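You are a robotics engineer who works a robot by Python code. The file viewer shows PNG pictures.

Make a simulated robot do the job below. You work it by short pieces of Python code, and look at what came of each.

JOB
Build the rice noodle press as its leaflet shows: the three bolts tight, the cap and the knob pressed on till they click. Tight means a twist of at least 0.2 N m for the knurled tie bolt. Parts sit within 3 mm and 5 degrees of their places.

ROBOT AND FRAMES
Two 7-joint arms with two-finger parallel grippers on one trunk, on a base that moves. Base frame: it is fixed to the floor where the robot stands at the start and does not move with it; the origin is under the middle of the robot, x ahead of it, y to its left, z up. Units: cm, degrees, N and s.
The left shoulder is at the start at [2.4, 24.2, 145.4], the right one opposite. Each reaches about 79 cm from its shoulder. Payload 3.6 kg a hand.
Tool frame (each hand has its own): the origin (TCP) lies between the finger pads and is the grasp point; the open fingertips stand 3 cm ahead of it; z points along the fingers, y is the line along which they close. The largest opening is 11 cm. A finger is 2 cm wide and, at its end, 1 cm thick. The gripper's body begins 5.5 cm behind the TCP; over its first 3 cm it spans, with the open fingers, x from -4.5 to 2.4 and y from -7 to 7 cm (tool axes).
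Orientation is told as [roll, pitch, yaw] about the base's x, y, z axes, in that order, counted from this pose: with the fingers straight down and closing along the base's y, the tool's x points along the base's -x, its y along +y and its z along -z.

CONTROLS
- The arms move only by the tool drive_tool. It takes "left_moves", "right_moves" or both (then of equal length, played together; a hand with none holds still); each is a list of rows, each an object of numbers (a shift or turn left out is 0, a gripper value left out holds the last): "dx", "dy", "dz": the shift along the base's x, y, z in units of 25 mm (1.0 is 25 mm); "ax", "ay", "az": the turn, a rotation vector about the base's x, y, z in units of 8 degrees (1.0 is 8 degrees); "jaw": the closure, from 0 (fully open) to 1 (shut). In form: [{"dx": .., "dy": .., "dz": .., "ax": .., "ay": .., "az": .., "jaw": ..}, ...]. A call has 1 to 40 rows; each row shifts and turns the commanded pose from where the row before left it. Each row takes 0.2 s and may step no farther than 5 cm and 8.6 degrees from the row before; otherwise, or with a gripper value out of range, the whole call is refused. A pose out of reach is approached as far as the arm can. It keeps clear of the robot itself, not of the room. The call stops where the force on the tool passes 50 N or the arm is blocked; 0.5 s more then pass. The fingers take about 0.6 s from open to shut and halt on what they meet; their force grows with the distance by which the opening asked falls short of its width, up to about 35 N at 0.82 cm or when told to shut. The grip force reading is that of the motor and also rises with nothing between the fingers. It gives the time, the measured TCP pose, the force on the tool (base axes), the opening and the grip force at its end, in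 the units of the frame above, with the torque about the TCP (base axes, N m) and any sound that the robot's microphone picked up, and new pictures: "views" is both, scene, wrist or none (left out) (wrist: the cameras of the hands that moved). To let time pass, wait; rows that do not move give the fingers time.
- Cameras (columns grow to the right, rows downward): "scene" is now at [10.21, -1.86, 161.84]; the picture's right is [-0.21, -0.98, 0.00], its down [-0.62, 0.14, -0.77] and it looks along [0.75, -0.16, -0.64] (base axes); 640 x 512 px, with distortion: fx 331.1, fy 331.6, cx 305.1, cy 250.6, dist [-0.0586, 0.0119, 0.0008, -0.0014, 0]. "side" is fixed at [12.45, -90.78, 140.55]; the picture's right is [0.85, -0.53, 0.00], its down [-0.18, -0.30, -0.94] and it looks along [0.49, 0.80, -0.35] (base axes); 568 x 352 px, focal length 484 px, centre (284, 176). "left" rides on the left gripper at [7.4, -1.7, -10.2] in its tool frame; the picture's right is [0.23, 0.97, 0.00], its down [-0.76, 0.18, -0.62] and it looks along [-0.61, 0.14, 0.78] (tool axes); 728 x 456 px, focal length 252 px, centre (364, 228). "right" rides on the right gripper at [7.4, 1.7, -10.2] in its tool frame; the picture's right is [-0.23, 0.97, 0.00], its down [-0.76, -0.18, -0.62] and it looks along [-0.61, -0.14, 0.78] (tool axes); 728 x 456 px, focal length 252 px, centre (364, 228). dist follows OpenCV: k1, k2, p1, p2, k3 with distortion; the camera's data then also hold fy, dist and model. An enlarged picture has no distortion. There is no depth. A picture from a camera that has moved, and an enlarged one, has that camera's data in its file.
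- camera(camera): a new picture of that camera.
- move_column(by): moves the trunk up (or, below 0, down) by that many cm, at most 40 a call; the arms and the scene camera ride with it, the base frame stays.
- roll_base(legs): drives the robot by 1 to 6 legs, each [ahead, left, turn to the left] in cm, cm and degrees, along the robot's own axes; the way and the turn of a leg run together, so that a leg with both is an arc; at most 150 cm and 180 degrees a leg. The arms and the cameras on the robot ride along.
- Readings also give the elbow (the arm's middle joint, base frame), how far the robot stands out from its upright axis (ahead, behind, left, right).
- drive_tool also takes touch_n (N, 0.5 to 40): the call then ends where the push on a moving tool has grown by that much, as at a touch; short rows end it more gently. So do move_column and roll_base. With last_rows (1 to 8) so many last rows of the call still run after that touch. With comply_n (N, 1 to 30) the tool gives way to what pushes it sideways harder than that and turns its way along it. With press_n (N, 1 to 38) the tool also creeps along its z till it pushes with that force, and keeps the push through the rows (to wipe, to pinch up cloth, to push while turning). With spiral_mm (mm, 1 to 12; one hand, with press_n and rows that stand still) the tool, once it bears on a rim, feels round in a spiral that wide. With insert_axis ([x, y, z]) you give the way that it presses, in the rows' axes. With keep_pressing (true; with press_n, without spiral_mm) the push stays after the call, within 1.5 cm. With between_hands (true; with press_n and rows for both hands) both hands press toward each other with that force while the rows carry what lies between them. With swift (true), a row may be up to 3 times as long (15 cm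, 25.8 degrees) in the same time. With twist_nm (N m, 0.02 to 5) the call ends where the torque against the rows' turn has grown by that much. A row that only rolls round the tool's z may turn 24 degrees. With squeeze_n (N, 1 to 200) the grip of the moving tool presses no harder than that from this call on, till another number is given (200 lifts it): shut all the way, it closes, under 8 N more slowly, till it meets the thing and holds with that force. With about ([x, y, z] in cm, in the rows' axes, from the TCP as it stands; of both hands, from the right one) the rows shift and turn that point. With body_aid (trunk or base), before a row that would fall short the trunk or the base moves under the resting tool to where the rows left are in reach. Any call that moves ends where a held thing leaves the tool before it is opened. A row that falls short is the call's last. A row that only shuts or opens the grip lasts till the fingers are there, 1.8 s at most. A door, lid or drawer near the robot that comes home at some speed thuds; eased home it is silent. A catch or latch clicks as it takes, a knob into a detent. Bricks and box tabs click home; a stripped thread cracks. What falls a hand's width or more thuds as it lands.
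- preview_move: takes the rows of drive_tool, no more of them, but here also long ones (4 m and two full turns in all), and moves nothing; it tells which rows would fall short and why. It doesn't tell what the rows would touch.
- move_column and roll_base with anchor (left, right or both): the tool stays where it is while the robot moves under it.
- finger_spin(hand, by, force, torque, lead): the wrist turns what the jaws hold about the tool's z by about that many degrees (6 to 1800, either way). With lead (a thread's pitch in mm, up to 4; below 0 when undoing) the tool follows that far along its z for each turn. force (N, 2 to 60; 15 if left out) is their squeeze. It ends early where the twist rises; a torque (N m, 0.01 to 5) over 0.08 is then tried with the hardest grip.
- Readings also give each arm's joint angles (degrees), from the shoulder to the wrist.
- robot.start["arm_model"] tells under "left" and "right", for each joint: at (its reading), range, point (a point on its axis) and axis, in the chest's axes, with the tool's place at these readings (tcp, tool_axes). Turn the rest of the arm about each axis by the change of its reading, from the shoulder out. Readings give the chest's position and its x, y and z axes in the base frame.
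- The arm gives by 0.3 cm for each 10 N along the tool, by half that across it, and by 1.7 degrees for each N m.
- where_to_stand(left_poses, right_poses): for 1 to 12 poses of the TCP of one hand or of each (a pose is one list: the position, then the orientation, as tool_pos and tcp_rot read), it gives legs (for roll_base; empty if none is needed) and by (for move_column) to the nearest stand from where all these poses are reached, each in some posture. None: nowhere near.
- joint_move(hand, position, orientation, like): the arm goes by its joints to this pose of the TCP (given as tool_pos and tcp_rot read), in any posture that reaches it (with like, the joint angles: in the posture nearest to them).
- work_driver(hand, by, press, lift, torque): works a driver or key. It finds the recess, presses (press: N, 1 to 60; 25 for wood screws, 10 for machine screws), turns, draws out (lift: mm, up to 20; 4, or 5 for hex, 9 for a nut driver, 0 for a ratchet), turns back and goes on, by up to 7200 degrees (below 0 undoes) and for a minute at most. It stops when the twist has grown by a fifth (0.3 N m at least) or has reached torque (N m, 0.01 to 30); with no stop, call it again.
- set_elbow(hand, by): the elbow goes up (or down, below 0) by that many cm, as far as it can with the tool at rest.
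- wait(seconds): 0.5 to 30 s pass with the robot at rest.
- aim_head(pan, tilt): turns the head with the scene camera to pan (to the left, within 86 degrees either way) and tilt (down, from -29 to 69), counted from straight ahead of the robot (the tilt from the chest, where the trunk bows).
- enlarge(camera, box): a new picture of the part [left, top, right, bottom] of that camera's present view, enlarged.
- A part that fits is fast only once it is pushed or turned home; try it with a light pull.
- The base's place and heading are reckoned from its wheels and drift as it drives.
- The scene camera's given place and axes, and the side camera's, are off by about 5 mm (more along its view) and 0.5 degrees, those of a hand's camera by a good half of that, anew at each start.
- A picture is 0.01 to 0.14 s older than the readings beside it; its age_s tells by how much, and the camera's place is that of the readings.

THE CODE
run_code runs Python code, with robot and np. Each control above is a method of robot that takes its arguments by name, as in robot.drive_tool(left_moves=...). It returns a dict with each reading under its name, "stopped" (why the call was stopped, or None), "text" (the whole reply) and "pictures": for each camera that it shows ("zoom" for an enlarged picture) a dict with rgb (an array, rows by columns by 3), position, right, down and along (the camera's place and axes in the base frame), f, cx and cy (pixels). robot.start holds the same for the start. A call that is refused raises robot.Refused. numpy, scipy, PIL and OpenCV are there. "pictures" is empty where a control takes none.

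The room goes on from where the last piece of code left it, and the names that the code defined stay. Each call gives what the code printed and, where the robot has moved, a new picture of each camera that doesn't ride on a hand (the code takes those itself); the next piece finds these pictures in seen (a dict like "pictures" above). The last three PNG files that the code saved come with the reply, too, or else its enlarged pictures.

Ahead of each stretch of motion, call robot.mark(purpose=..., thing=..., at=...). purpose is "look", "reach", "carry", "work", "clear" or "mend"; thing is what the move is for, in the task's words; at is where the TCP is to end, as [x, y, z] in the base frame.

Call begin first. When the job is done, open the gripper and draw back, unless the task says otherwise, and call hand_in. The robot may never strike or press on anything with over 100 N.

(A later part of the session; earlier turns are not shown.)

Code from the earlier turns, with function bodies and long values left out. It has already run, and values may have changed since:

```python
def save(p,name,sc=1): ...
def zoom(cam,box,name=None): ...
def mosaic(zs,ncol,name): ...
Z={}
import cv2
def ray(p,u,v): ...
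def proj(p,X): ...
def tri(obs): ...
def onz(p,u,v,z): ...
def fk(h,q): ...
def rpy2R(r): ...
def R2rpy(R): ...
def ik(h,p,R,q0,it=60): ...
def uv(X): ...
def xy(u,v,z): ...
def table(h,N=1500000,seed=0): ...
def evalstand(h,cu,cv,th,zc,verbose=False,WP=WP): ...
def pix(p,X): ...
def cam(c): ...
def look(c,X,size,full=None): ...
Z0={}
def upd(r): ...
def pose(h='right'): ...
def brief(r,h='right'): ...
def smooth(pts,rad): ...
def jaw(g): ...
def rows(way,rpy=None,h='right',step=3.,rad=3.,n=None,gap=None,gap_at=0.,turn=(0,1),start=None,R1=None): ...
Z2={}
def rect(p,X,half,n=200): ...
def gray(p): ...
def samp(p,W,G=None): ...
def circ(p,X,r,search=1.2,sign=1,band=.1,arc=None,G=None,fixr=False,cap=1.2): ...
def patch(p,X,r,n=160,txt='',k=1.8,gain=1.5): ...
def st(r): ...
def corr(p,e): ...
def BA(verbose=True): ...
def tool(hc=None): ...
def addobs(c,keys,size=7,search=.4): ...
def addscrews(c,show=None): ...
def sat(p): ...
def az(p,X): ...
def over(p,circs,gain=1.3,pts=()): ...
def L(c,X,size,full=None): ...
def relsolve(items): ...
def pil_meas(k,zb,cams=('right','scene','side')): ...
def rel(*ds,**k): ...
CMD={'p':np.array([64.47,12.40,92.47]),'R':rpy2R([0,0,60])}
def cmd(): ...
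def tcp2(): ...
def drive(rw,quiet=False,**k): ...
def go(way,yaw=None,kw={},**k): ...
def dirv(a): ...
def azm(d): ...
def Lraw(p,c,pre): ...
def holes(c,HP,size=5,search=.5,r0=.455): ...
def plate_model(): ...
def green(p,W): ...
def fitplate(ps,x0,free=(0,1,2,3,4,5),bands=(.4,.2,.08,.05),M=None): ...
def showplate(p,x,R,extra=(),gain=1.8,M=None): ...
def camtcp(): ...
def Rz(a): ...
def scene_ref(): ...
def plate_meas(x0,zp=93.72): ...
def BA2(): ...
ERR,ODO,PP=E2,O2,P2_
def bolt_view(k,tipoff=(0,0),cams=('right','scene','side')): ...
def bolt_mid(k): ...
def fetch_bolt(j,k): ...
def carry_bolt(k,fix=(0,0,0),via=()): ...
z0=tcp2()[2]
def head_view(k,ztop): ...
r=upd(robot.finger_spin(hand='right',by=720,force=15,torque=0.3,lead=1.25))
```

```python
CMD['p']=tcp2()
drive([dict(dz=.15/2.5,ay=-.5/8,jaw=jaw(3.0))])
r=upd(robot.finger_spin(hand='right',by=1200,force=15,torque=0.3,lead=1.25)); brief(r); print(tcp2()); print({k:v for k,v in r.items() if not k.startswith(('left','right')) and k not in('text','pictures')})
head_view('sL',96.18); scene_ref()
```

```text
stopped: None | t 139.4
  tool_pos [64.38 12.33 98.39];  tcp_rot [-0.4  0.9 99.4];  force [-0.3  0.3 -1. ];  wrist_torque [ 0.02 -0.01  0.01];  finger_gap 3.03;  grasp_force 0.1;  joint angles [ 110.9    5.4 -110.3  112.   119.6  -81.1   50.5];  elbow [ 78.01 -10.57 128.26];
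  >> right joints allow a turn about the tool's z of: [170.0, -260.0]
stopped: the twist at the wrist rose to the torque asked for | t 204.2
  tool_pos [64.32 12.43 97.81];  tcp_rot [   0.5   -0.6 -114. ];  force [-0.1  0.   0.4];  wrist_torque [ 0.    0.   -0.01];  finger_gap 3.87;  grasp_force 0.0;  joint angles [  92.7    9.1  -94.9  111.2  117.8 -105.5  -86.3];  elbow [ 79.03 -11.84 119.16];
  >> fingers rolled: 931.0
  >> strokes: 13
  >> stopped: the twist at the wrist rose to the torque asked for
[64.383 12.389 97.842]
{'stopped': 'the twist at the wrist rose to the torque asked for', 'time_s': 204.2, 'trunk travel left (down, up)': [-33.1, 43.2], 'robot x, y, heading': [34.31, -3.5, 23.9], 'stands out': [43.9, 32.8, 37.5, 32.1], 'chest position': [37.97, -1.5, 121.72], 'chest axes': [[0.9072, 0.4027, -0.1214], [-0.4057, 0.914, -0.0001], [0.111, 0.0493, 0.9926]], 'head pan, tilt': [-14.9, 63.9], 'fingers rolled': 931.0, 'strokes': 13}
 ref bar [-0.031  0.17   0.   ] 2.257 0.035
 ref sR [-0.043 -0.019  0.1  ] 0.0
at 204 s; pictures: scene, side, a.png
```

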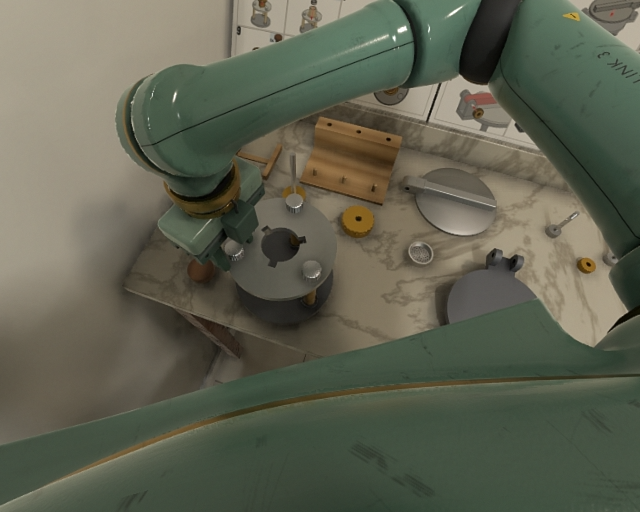

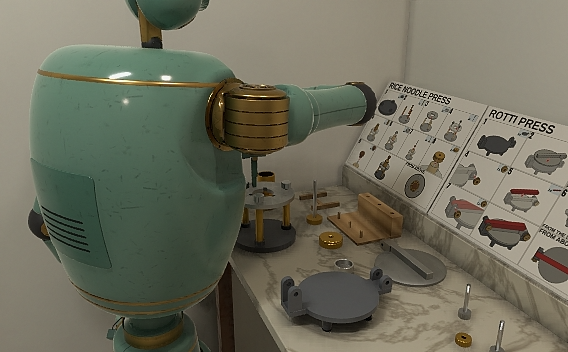

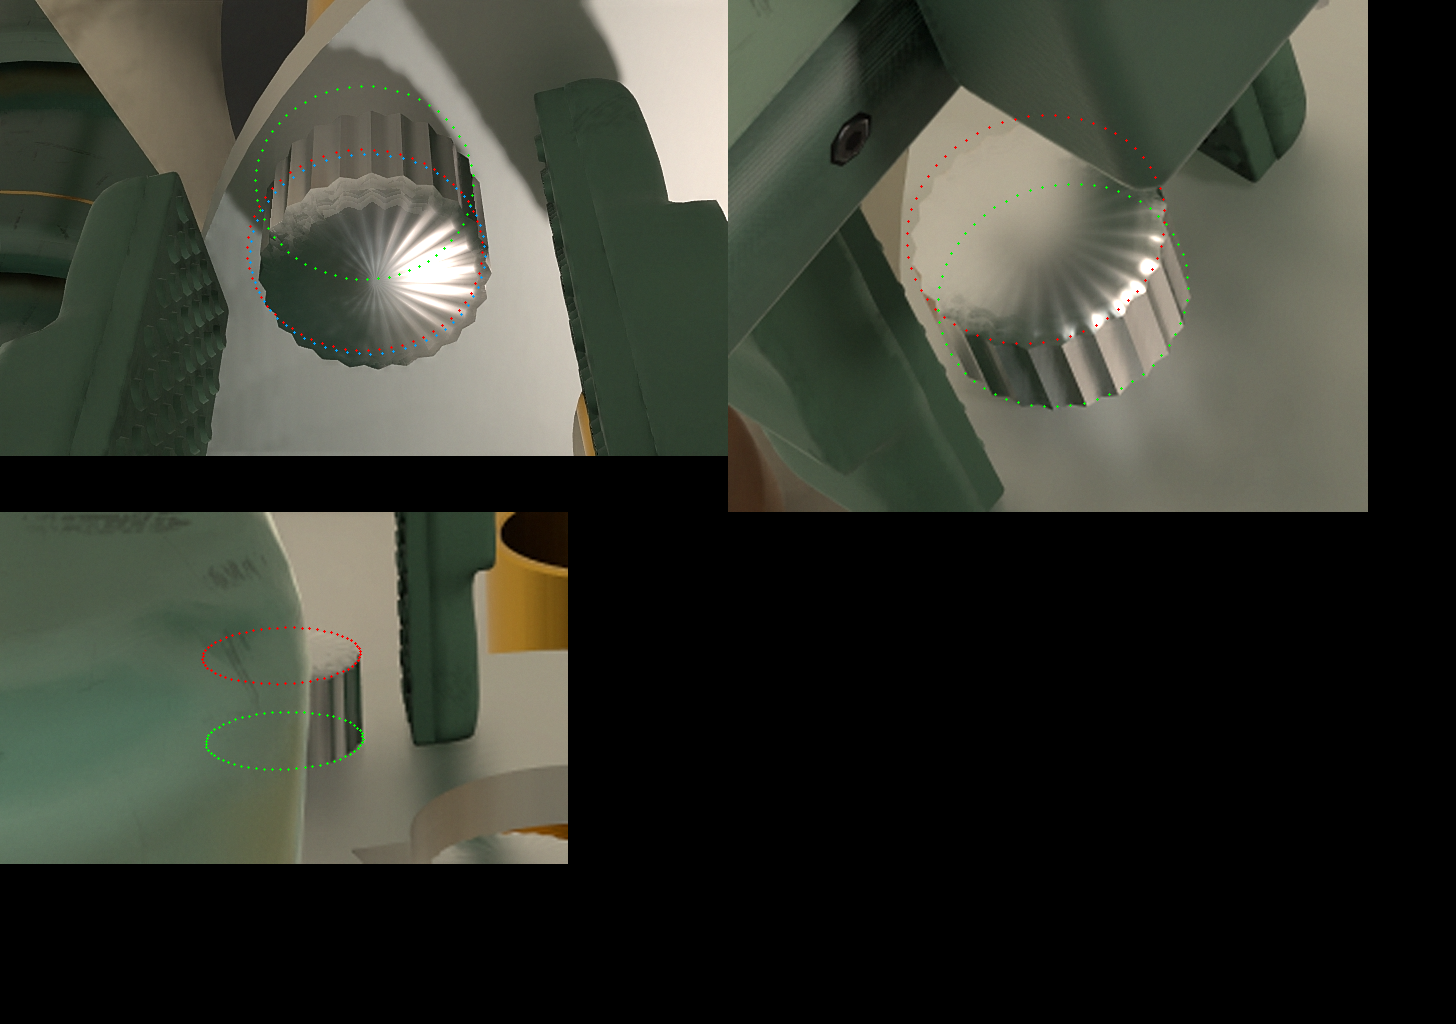

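```python
def rebase(): CMD['p']=tcp2(); CMD['R']=pose()[1]
def to_head(k,yaw):
    rebase(); q=PP[k]
    robot.mark(purpose='reach',thing='tie bolt',at=[float(q[0]),float(q[1]),98.7])
    r=go([np.r_[cmd()[0][:2],101.3],np.r_[q[:2],101.3],np.r_[q[:2],98.68]],R1=rpy2R([0,0,yaw]),step=2.5,rad=1.3,gap=3.8)
    head_view(k,96.72); print(tcp2()-q)
to_head('sR',-114)
```

```text
stopped: None | t 206.3
  tool_pos [62.96  1.9  98.55];  tcp_rot [   0.4   -0.1 -113.9];  force [-0.2  0.6 -0.4];  wrist_torque [-0.04 -0.01  0.01];  finger_gap 3.87;  grasp_force 0.1;  joint angles [  95.1   24.8  -97.2  135.2  115.7 -104.   -78.8];  elbow [ 80.97 -20.56 120.1 ];
  >> right joints allow a turn about the tool's z of: [200.0, -110.0]
[ 0.067  0.061 13.78 ]
at 206 s; pictures: scene, side, a.png
```

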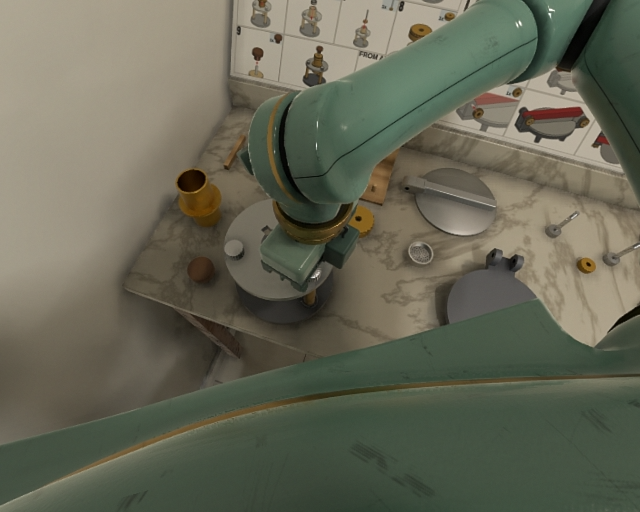

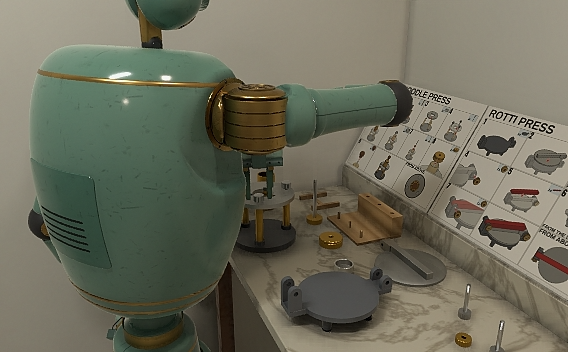

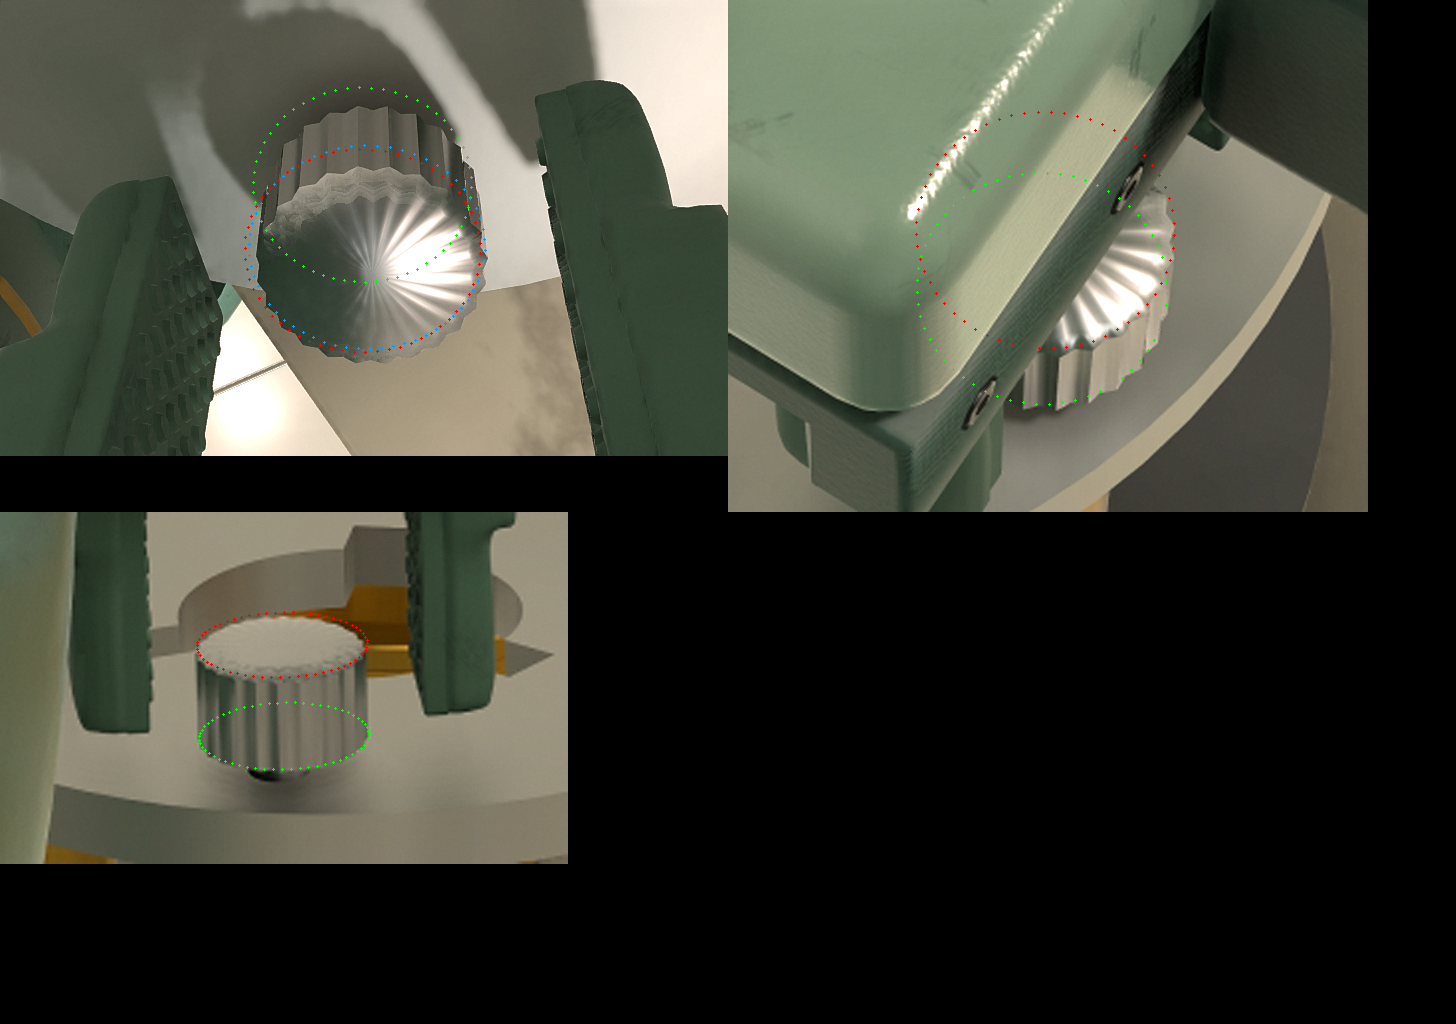

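```python
robot.mark(purpose='work',thing='tie bolt',at=[62.9,1.8,98.0])
drive(rel([-.05,-.07,.03],jaw=jaw(3.0)),quiet=True)
r=upd(robot.finger_spin(hand='right',by=1800,force=20,torque=0.3,lead=1.25)); brief(r); print(tcp2())
head_view('sR',96.18); scene_ref()
```

```text
stopped: None | t 277.9
  tool_pos [62.93  1.84 98.06];  tcp_rot [   0.2    0.1 -173.7];  force [-0.8  0.4 -1.1];  wrist_torque [0.   0.03 0.  ];  finger_gap 3.77;  grasp_force 0.0;  joint angles [ 117.2   18.4 -118.   135.5  109.1  -72.6  -29.6];  elbow [ 79.02 -17.69 130.8 ];
  >> fingers rolled: 1500.0
  >> strokes: 12
[62.93   1.727 98.081]
 ref bar [-0.009 -0.008  0.   ] 2.293 0.005
 ref sR [-0.034 -0.057  0.1  ] 0.0
at 278 s; pictures: scene, side, a.png
```

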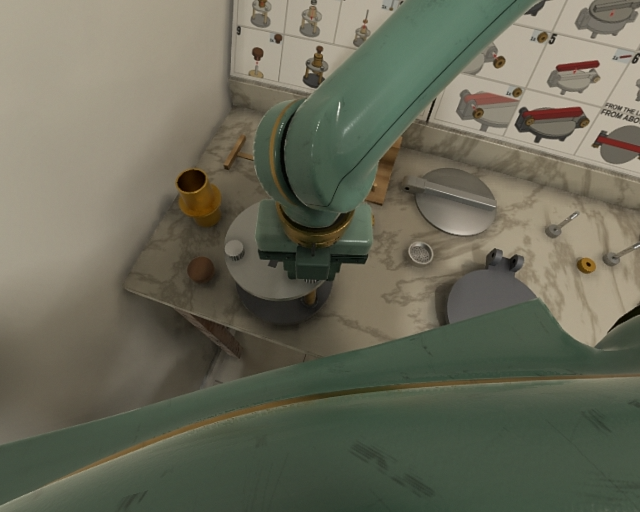

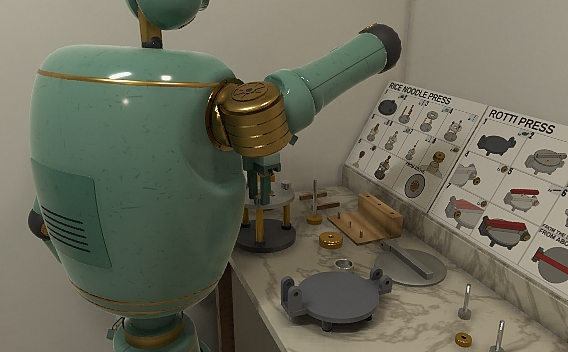

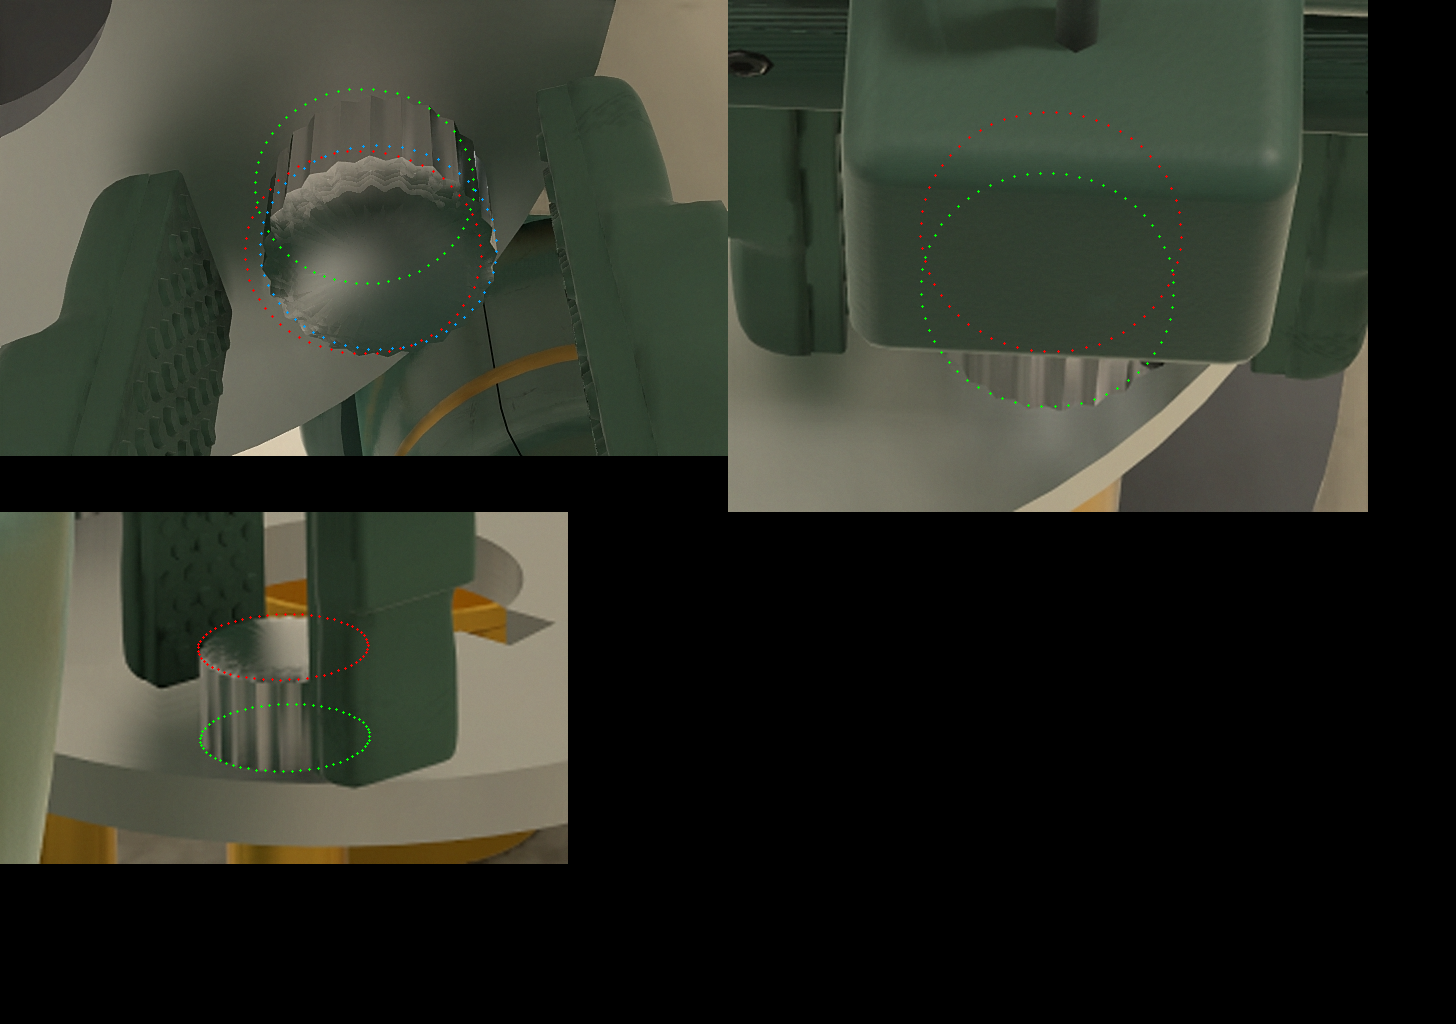

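```python
r=upd(robot.finger_spin(hand='right',by=360,force=30,torque=0.3,lead=1.25)); brief(r); print(tcp2())
head_view('sR',96.18); scene_ref()
```

```text
stopped: the twist at the wrist rose to the torque asked for | t 298.1
  tool_pos [62.9   1.71 97.91];  tcp_rot [   0.     0.3 -139.2];  force [ 0.1 -0.1  0. ];  wrist_torque [-0.02  0.    0.  ];  finger_gap 3.77;  grasp_force 0.1;  joint angles [ 113.7   19.9 -115.2  135.7  109.   -77.2  -62.2];  elbow [ 79.99 -18.53 129.05];
  >> fingers rolled: 130.0
  >> strokes: 5
  >> stopped: the twist at the wrist rose to the torque asked for
[62.874  1.713 97.891]
 ref bar [-0.005 -0.002  0.   ] 2.292 0.005
 ref sR [-0.004 -0.094  0.1  ] 0.0
at 298 s; pictures: scene, side, a.png
```

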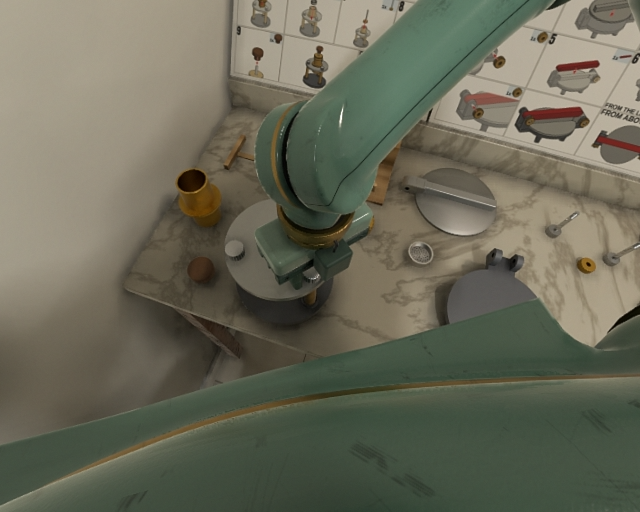

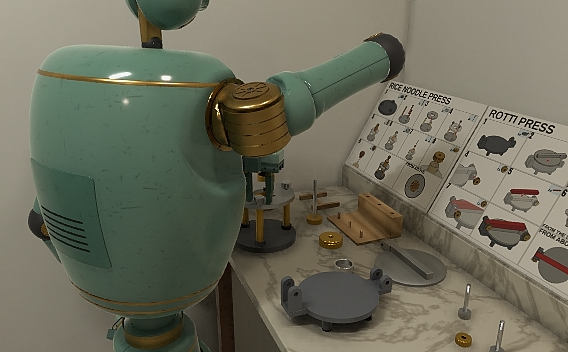

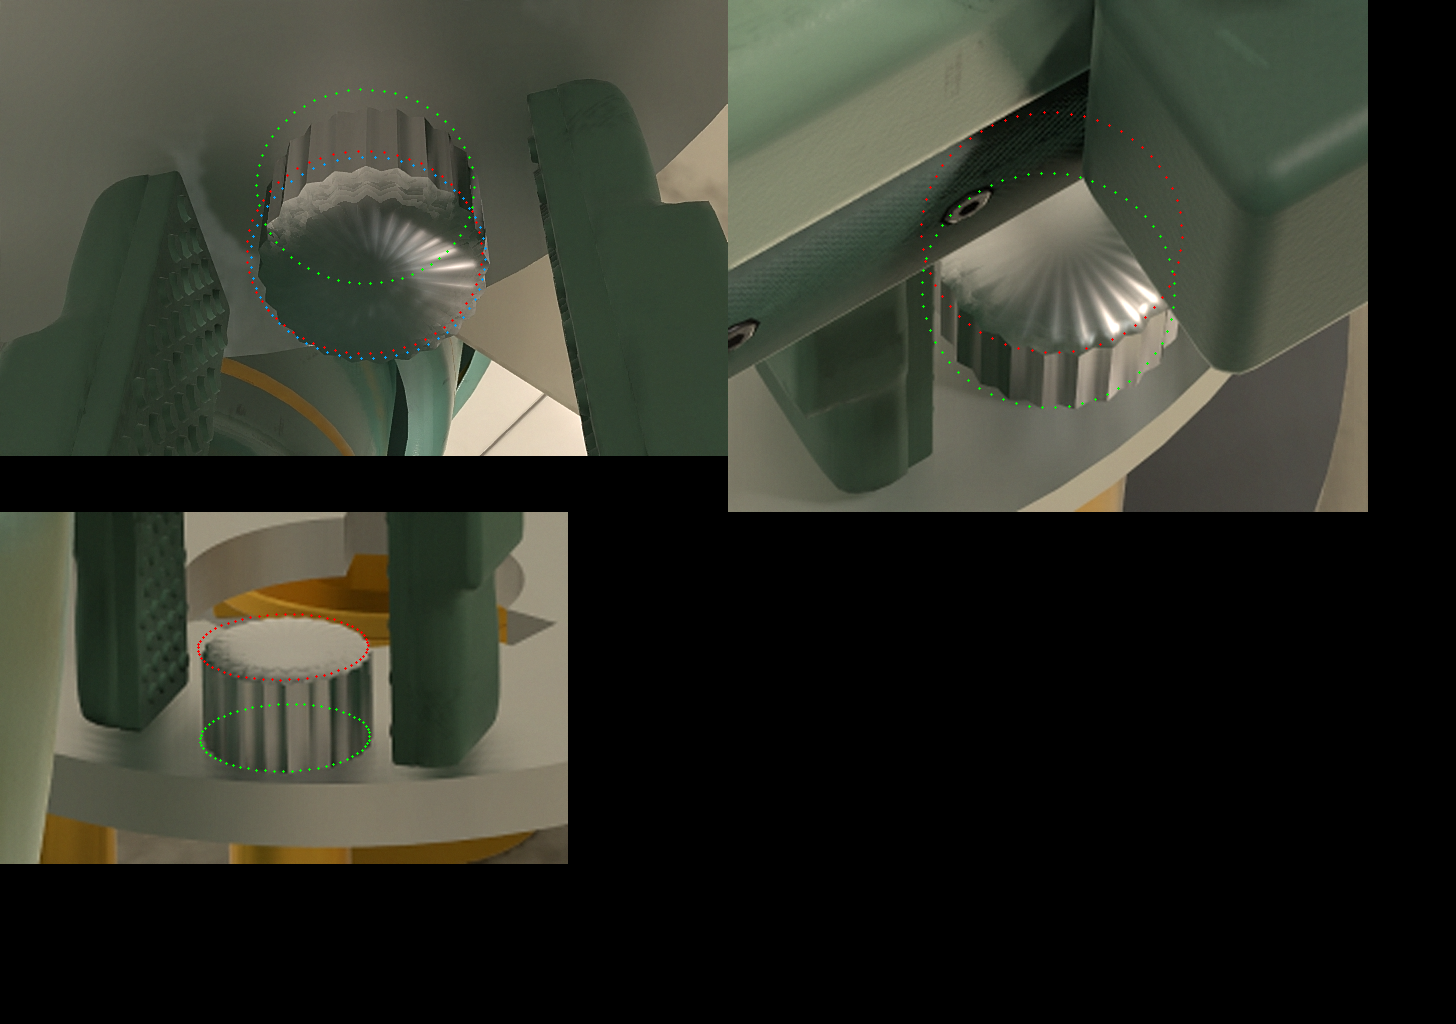

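```python
to_head('sF',-139)
```

```text
stopped: None | t 300.3
  tool_pos [72.84  5.82 98.64];  tcp_rot [   0.     0.  -139.1];  force [-0.3 -1.1 -0.5];  wrist_torque [0.   0.04 0.  ];  finger_gap 3.77;  grasp_force 0.0;  joint angles [ 110.7   23.9 -112.5  115.6  118.2  -82.4  -85. ];  elbow [ 80.52 -20.42 127.55];
  >> right joints allow a turn about the tool's z of: [290.0, -100.0]
[-0.086  0.009 13.838]
at 300 s; pictures: scene, side, a.png
```

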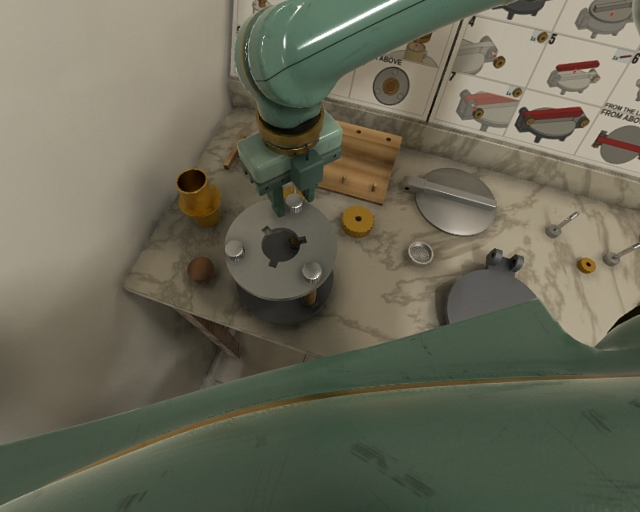

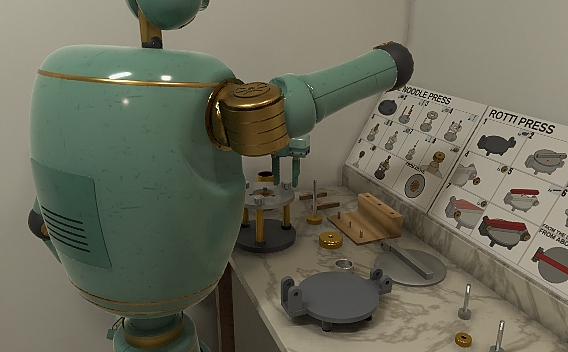

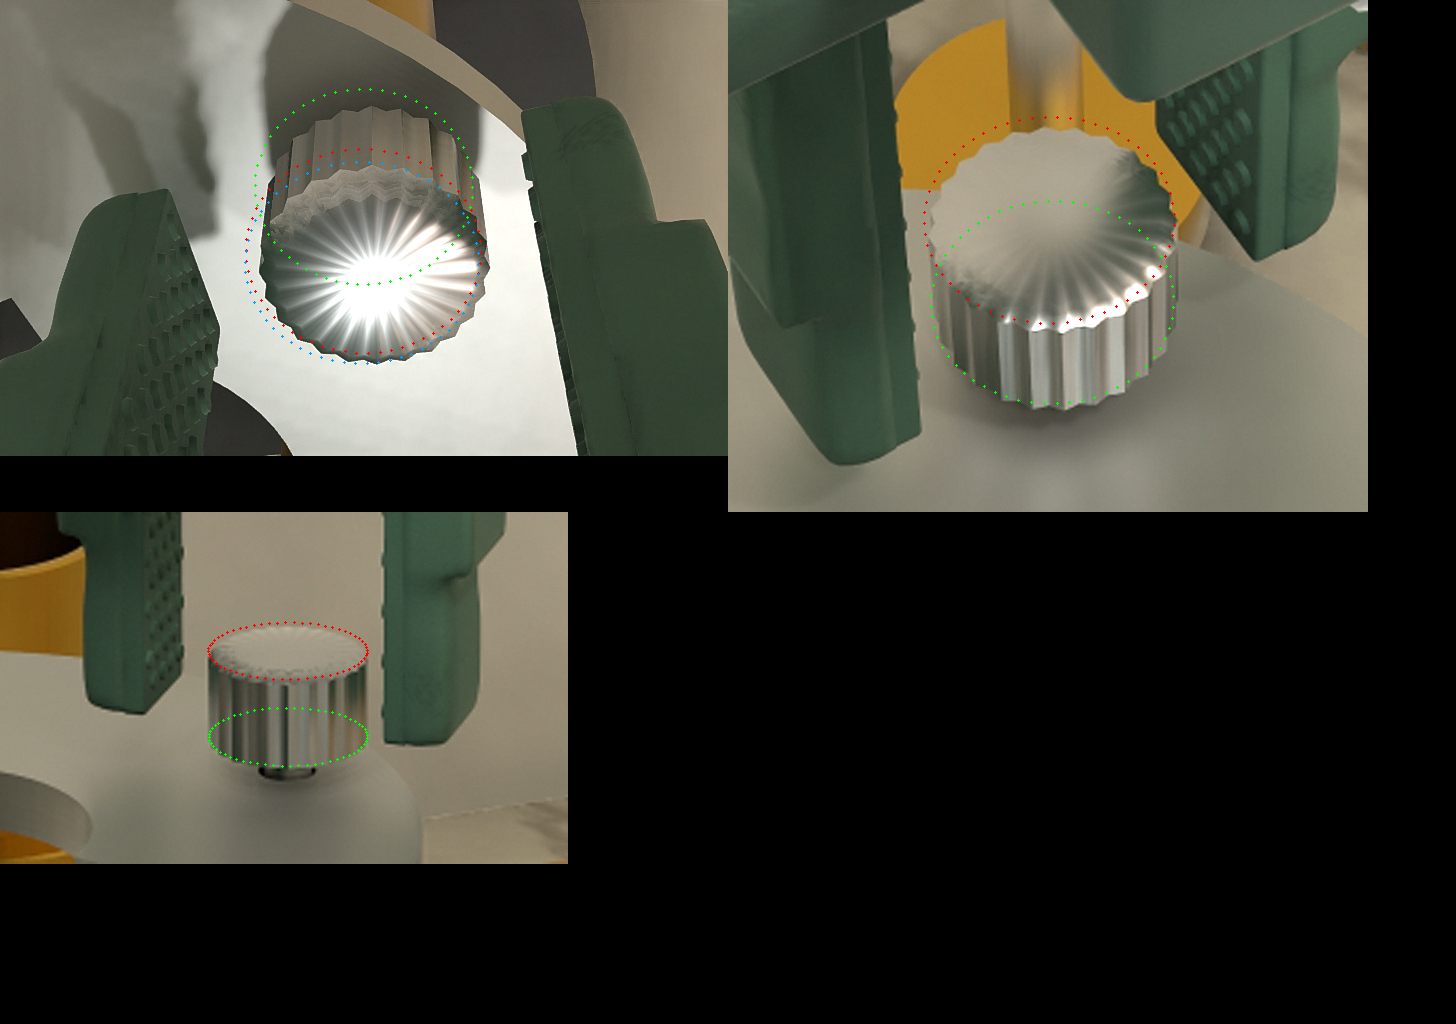

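```python
robot.mark(purpose='work',thing='tie bolt',at=[72.9,5.7,98.0])
drive(rel([.12,-.07,.03],jaw=jaw(3.0)),quiet=True)
r=upd(robot.finger_spin(hand='right',by=1800,force=20,torque=0.3,lead=1.25)); brief(r); print(tcp2())
if r['stopped'] is None and tcp2()[2]>97.98:
    r=upd(robot.finger_spin(hand='right',by=480,force=30,torque=0.3,lead=1.25)); brief(r); print(tcp2())
head_view('sF',96.18); scene_ref()
```

```text
stopped: None | t 358.1
  tool_pos [72.71  5.71 98.51];  tcp_rot [  0.1   0.8 -65. ];  force [0.1 1.  0.4];  wrist_torque [ 0.   -0.01  0.  ];  finger_gap 3.81;  grasp_force 0.0;  joint angles [ 137.3    3.8 -143.4  116.2  134.   -40.7  173.6];  elbow [ 72.96 -13.08 140.13];
  >> fingers rolled: 1007.0
  >> strokes: 13
[72.746  5.681 98.557]
stopped: the twist at the wrist rose to the torque asked for | t 389.9
  tool_pos [72.86  5.64 98.3 ];  tcp_rot [ 0.2  0.  73. ];  force [ 0.1 -0.4  0.7];  wrist_torque [ 0.    0.01 -0.01];  finger_gap 3.79;  grasp_force 0.1;  joint angles [ 113.8   22.7 -116.7  115.7  118.   -77.3   60.6];  elbow [ 79.95 -20.26 128.92];
  >> fingers rolled: 460.0
  >> strokes: 6
  >> stopped: the twist at the wrist rose to the torque asked for
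[72.833  5.635 98.322]
 ref bar [-0.004 -0.011  0.   ] 2.292 0.005
 ref sR [-0.003 -0.11   0.1  ] 0.0
at 390 s; pictures: scene, side, a.png
```

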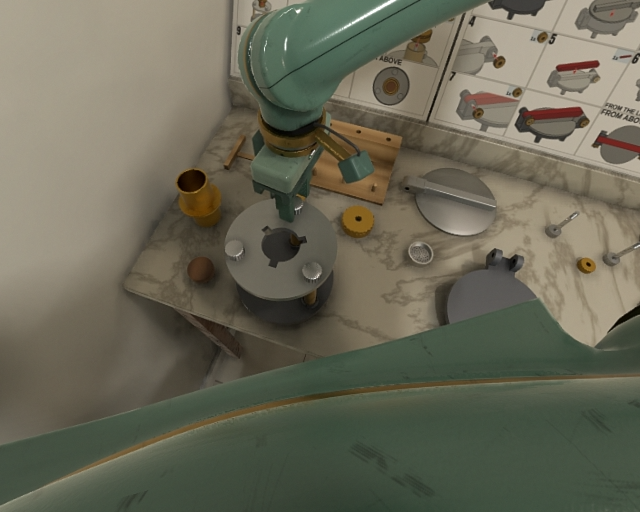

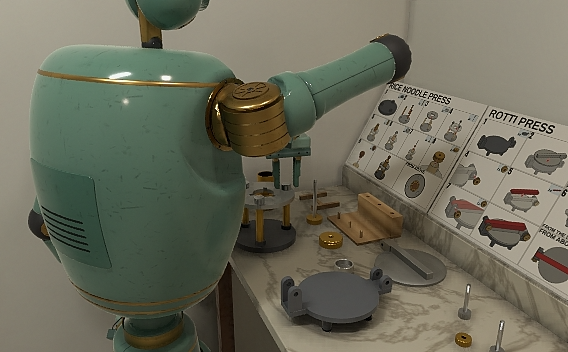

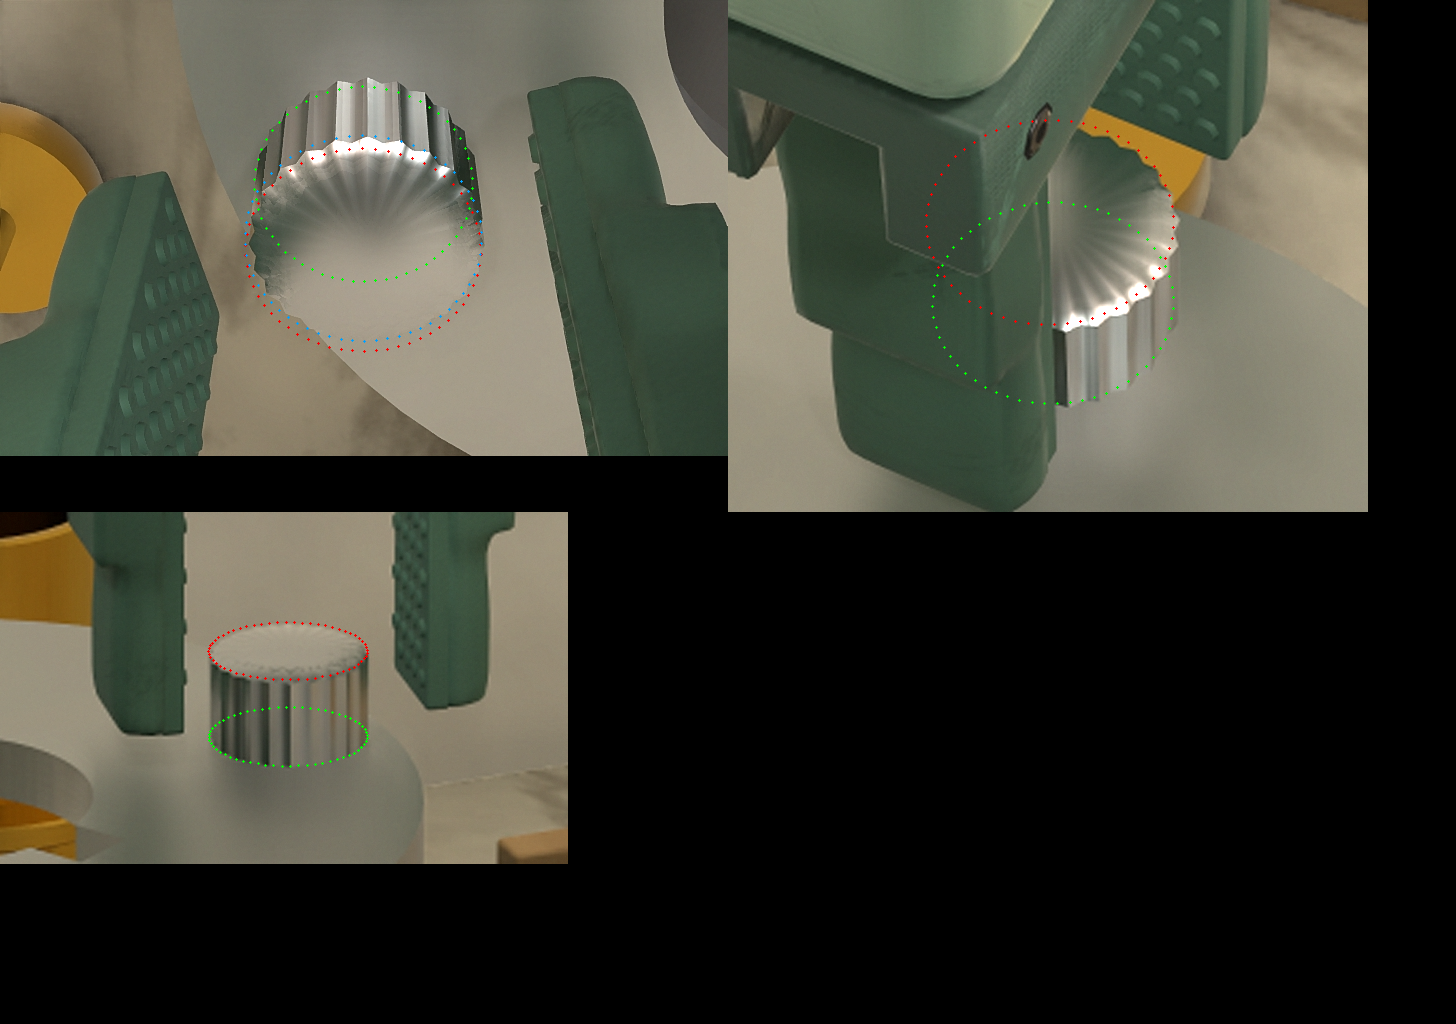

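```python
rebase(); X=np.r_[PP['sF'][:2],96.18]
k0=L('side',X-[0,0,.6],3); k0s=L('scene',X-[0,0,.6],3)
drive([dict(jaw=1.0)],squeeze_n=200,quiet=True)
r=drive([dict(az=-.5/8)]*24,twist_nm=0.27)
k1=L('side',X-[0,0,.6],3); k1s=L('scene',X-[0,0,.6],3)
mosaic([over(p_,[],1.6) for p_ in (k0,k0s,k1,k1s)],2,'a.png')
```

```text
stopped: stopped in row 8 (right hand): the torque grew by the amount asked; the commanded pose is now the measured one | t 393.2
  tool_pos [72.84  5.65 98.33];  tcp_rot [ 0.2  0.  70.5];  force [-1.  -0.1  0.4];  wrist_torque [ 0.03 -0.03 -0.09];  finger_gap 2.39;  grasp_force 35.0;  joint angles [ 114.2   22.5 -117.1  115.6  118.3  -76.8   63.1];  elbow [ 80.06 -19.95 129.14];
  >> right joints allow a turn about the tool's z of: [140.0, -270.0]
  >> stopped in row 8 (right hand): the torque grew by the amount asked; the commanded pose is now the measured one
  cmd [72.822  5.632 98.333] -> meas [72.86   5.62  98.342]
at 393 s; pictures: scene, side, a.png
```

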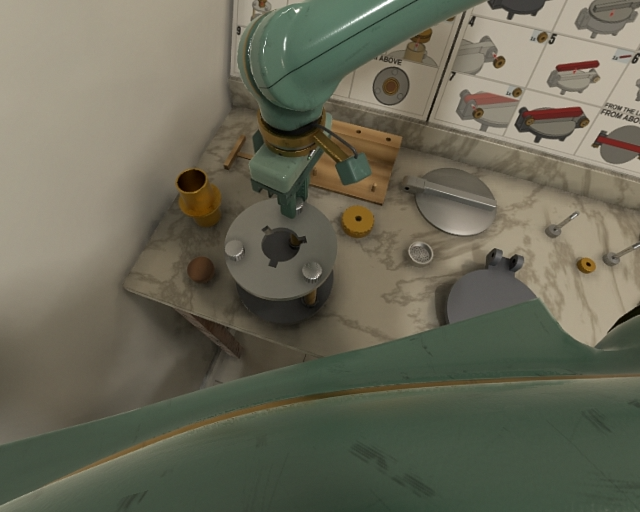

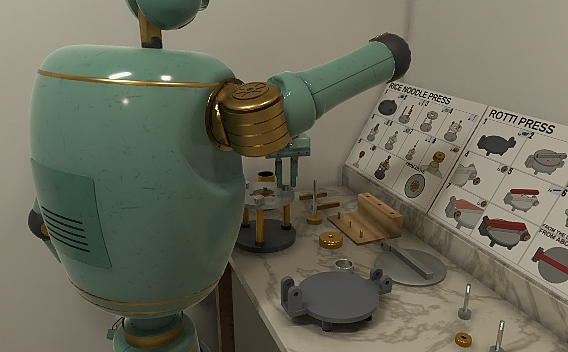

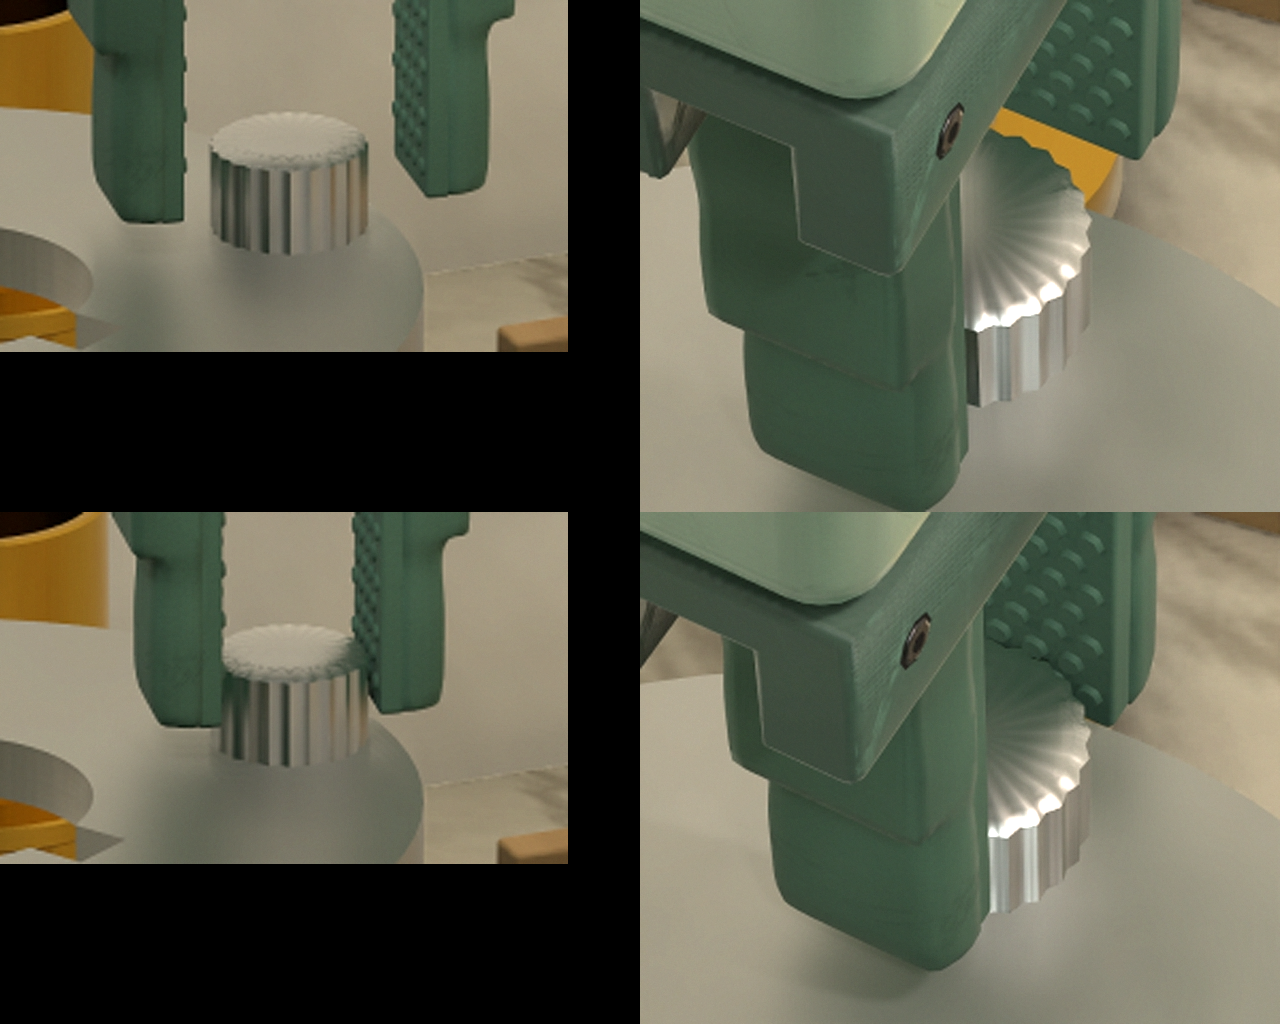

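```python
r=drive([dict(az=-.3/8)]*5+[dict(),dict()],twist_nm=0.5)
k2=L('side',X-[0,0,.6],3); k2s=L('scene',X-[0,0,.6],3)
mosaic([over(p_,[],1.6) for p_ in (k0,k0s,k2,k2s)],2,'a.png'); scene_ref()
```

```text
stopped: None | t 395.5
  tool_pos [72.83  5.66 98.33];  tcp_rot [ 0.2  0.  69.6];  force [-0.3  0.2  0.5];  wrist_torque [0.02 0.02 0.22];  finger_gap 2.36;  grasp_force 35.5;  joint angles [ 114.3   22.4 -117.2  115.6  118.3  -76.7   63.8];  elbow [ 79.93 -19.74 129.15];
  >> right joints allow a turn about the tool's z of: [140.0, -280.0]
 ref bar [-0.007 -0.005  0.   ] 2.292 0.005
 ref sR [-0.008 -0.106  0.1  ] 0.0
at 396 s; pictures: scene, side, a.png
```

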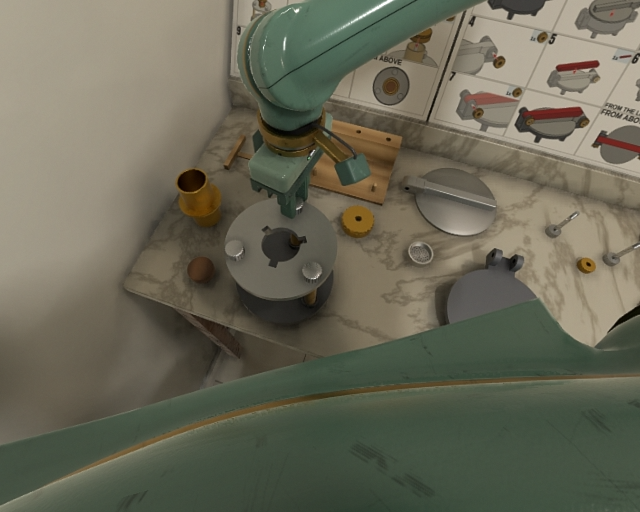

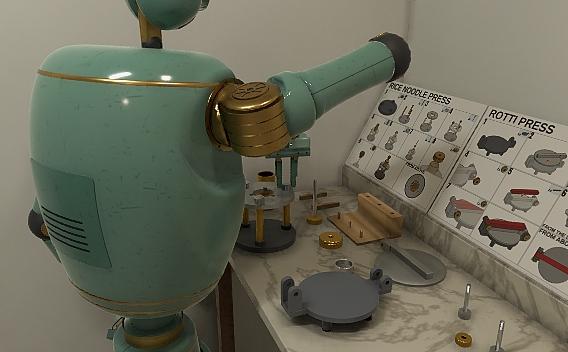

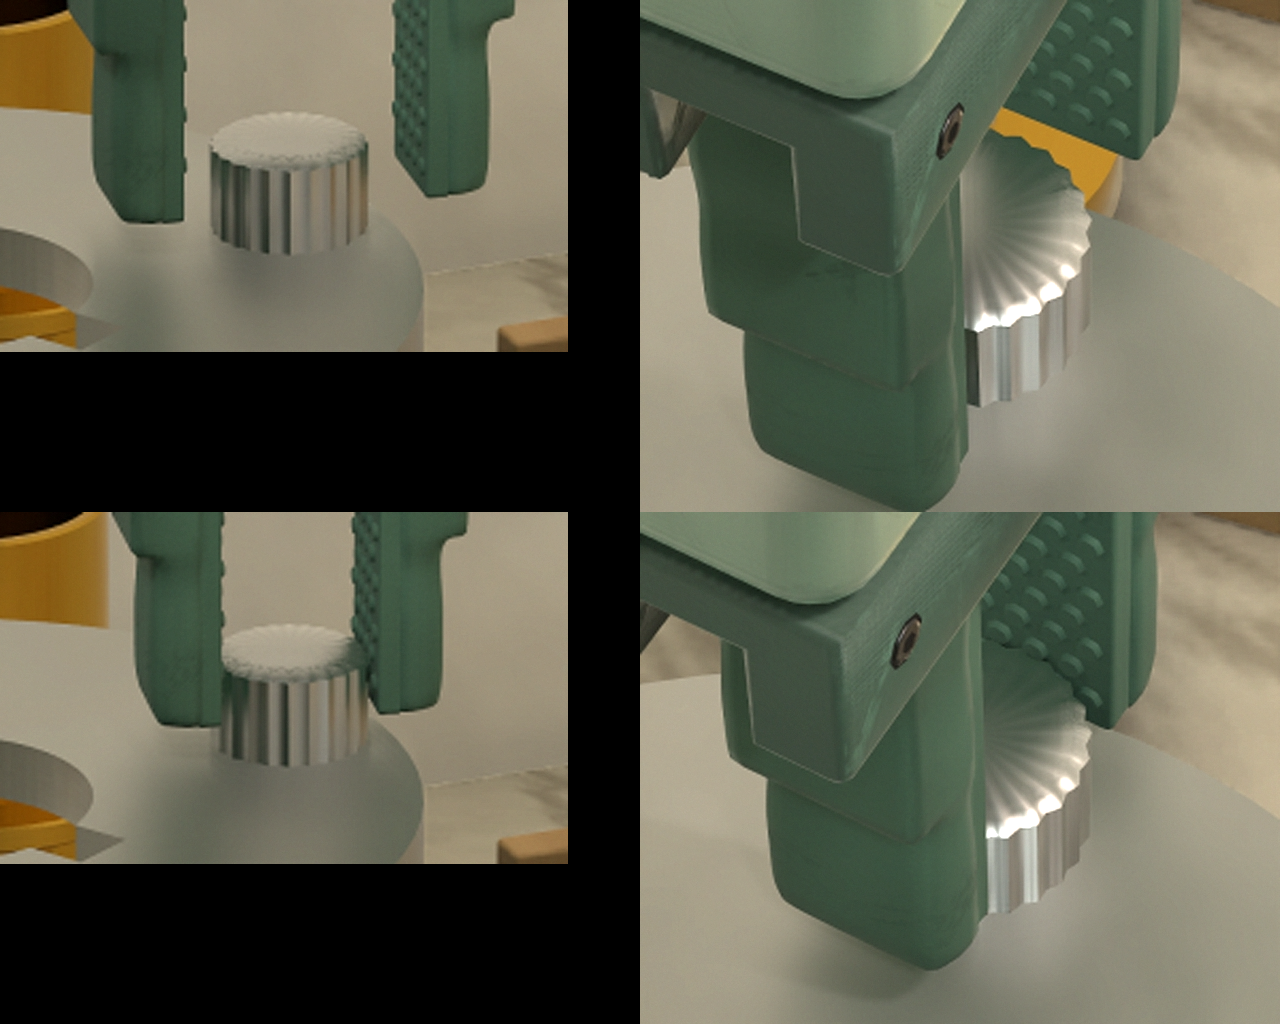

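```python
BR=PP['bar'].copy()
def barrel_over(p,C,top,lug,gain=1.6,dims=dict(ro=2.6,rf=3.72,f0=4.95,f1=5.35,H=10.3,lr=3.4,lw=.4,lh=.9)):
    d=dims; c=lambda dz: np.r_[C[:2],top-dz]
    im=over(p,[(c(0),d['ro']),(c(d['f0']),d['rf']),(c(d['f1']),d['rf']),(c(d['H']),d['ro'])],gain)
    for a in (lug,lug+120,lug+240):
        e1,e2=dirv(a),dirv(a+90)
        Q=[c(d['f1']+h)+e1*r_+e2*w for r_,w,h in ((d['lr'],-d['lw'],0),(d['lr'],-d['lw'],d['lh']),(2.57,-d['lw'],d['lh']),(d['lr'],-d['lw'],d['lh']),(d['lr'],d['lw'],d['lh']),(2.57,d['lw'],d['lh']),(d['lr'],d['lw'],d['lh']),(d['lr'],d['lw'],0))]
        for q in proj(p,np.array(Q)): cv2.circle(im,(int(q[0]),int(q[1])),1,(255,255,255),-1)
    return im
PB=[Lraw(Z['d_barrel'],'side',1),Lraw(Z2['scene','barrel'],'scene',1),Lraw(Z0['scene','barrel'],'scene',1),L('scene',BR-[0,0,5],12)]
ims=[barrel_over(p_,BR,92.55,-85) for p_ in PB]
mosaic(ims,2,'a.png')
def crop(p,X,size,n=500):
    q=dict(p); q.pop('_g',None); c=proj(p,X); s=p['f']*size/((X-p['position'])@p['along']); k=n/s
    M=np.array([[k,0,n/2-k*c[0]+.5*k-.5],[0,k,n/2-k*c[1]+.5*k-.5]]); q['rgb']=cv2.warpAffine(p['rgb'],M,(n,n),flags=cv2.INTER_CUBIC)
    q['f']=p['f']*k; q['cx']=(p['cx']-c[0])*k+n/2; q['cy']=(p['cy']-c[1])*k+n/2; return q
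CB=[crop(p_,BR-[0,0,6],8.5,700) for p_ in PB[:2]]
mosaic([barrel_over(p_,BR,92.55,-85,2) for p_ in CB],2,'b.png')
```

```text
at 396 s; pictures: a.png, b.png
```

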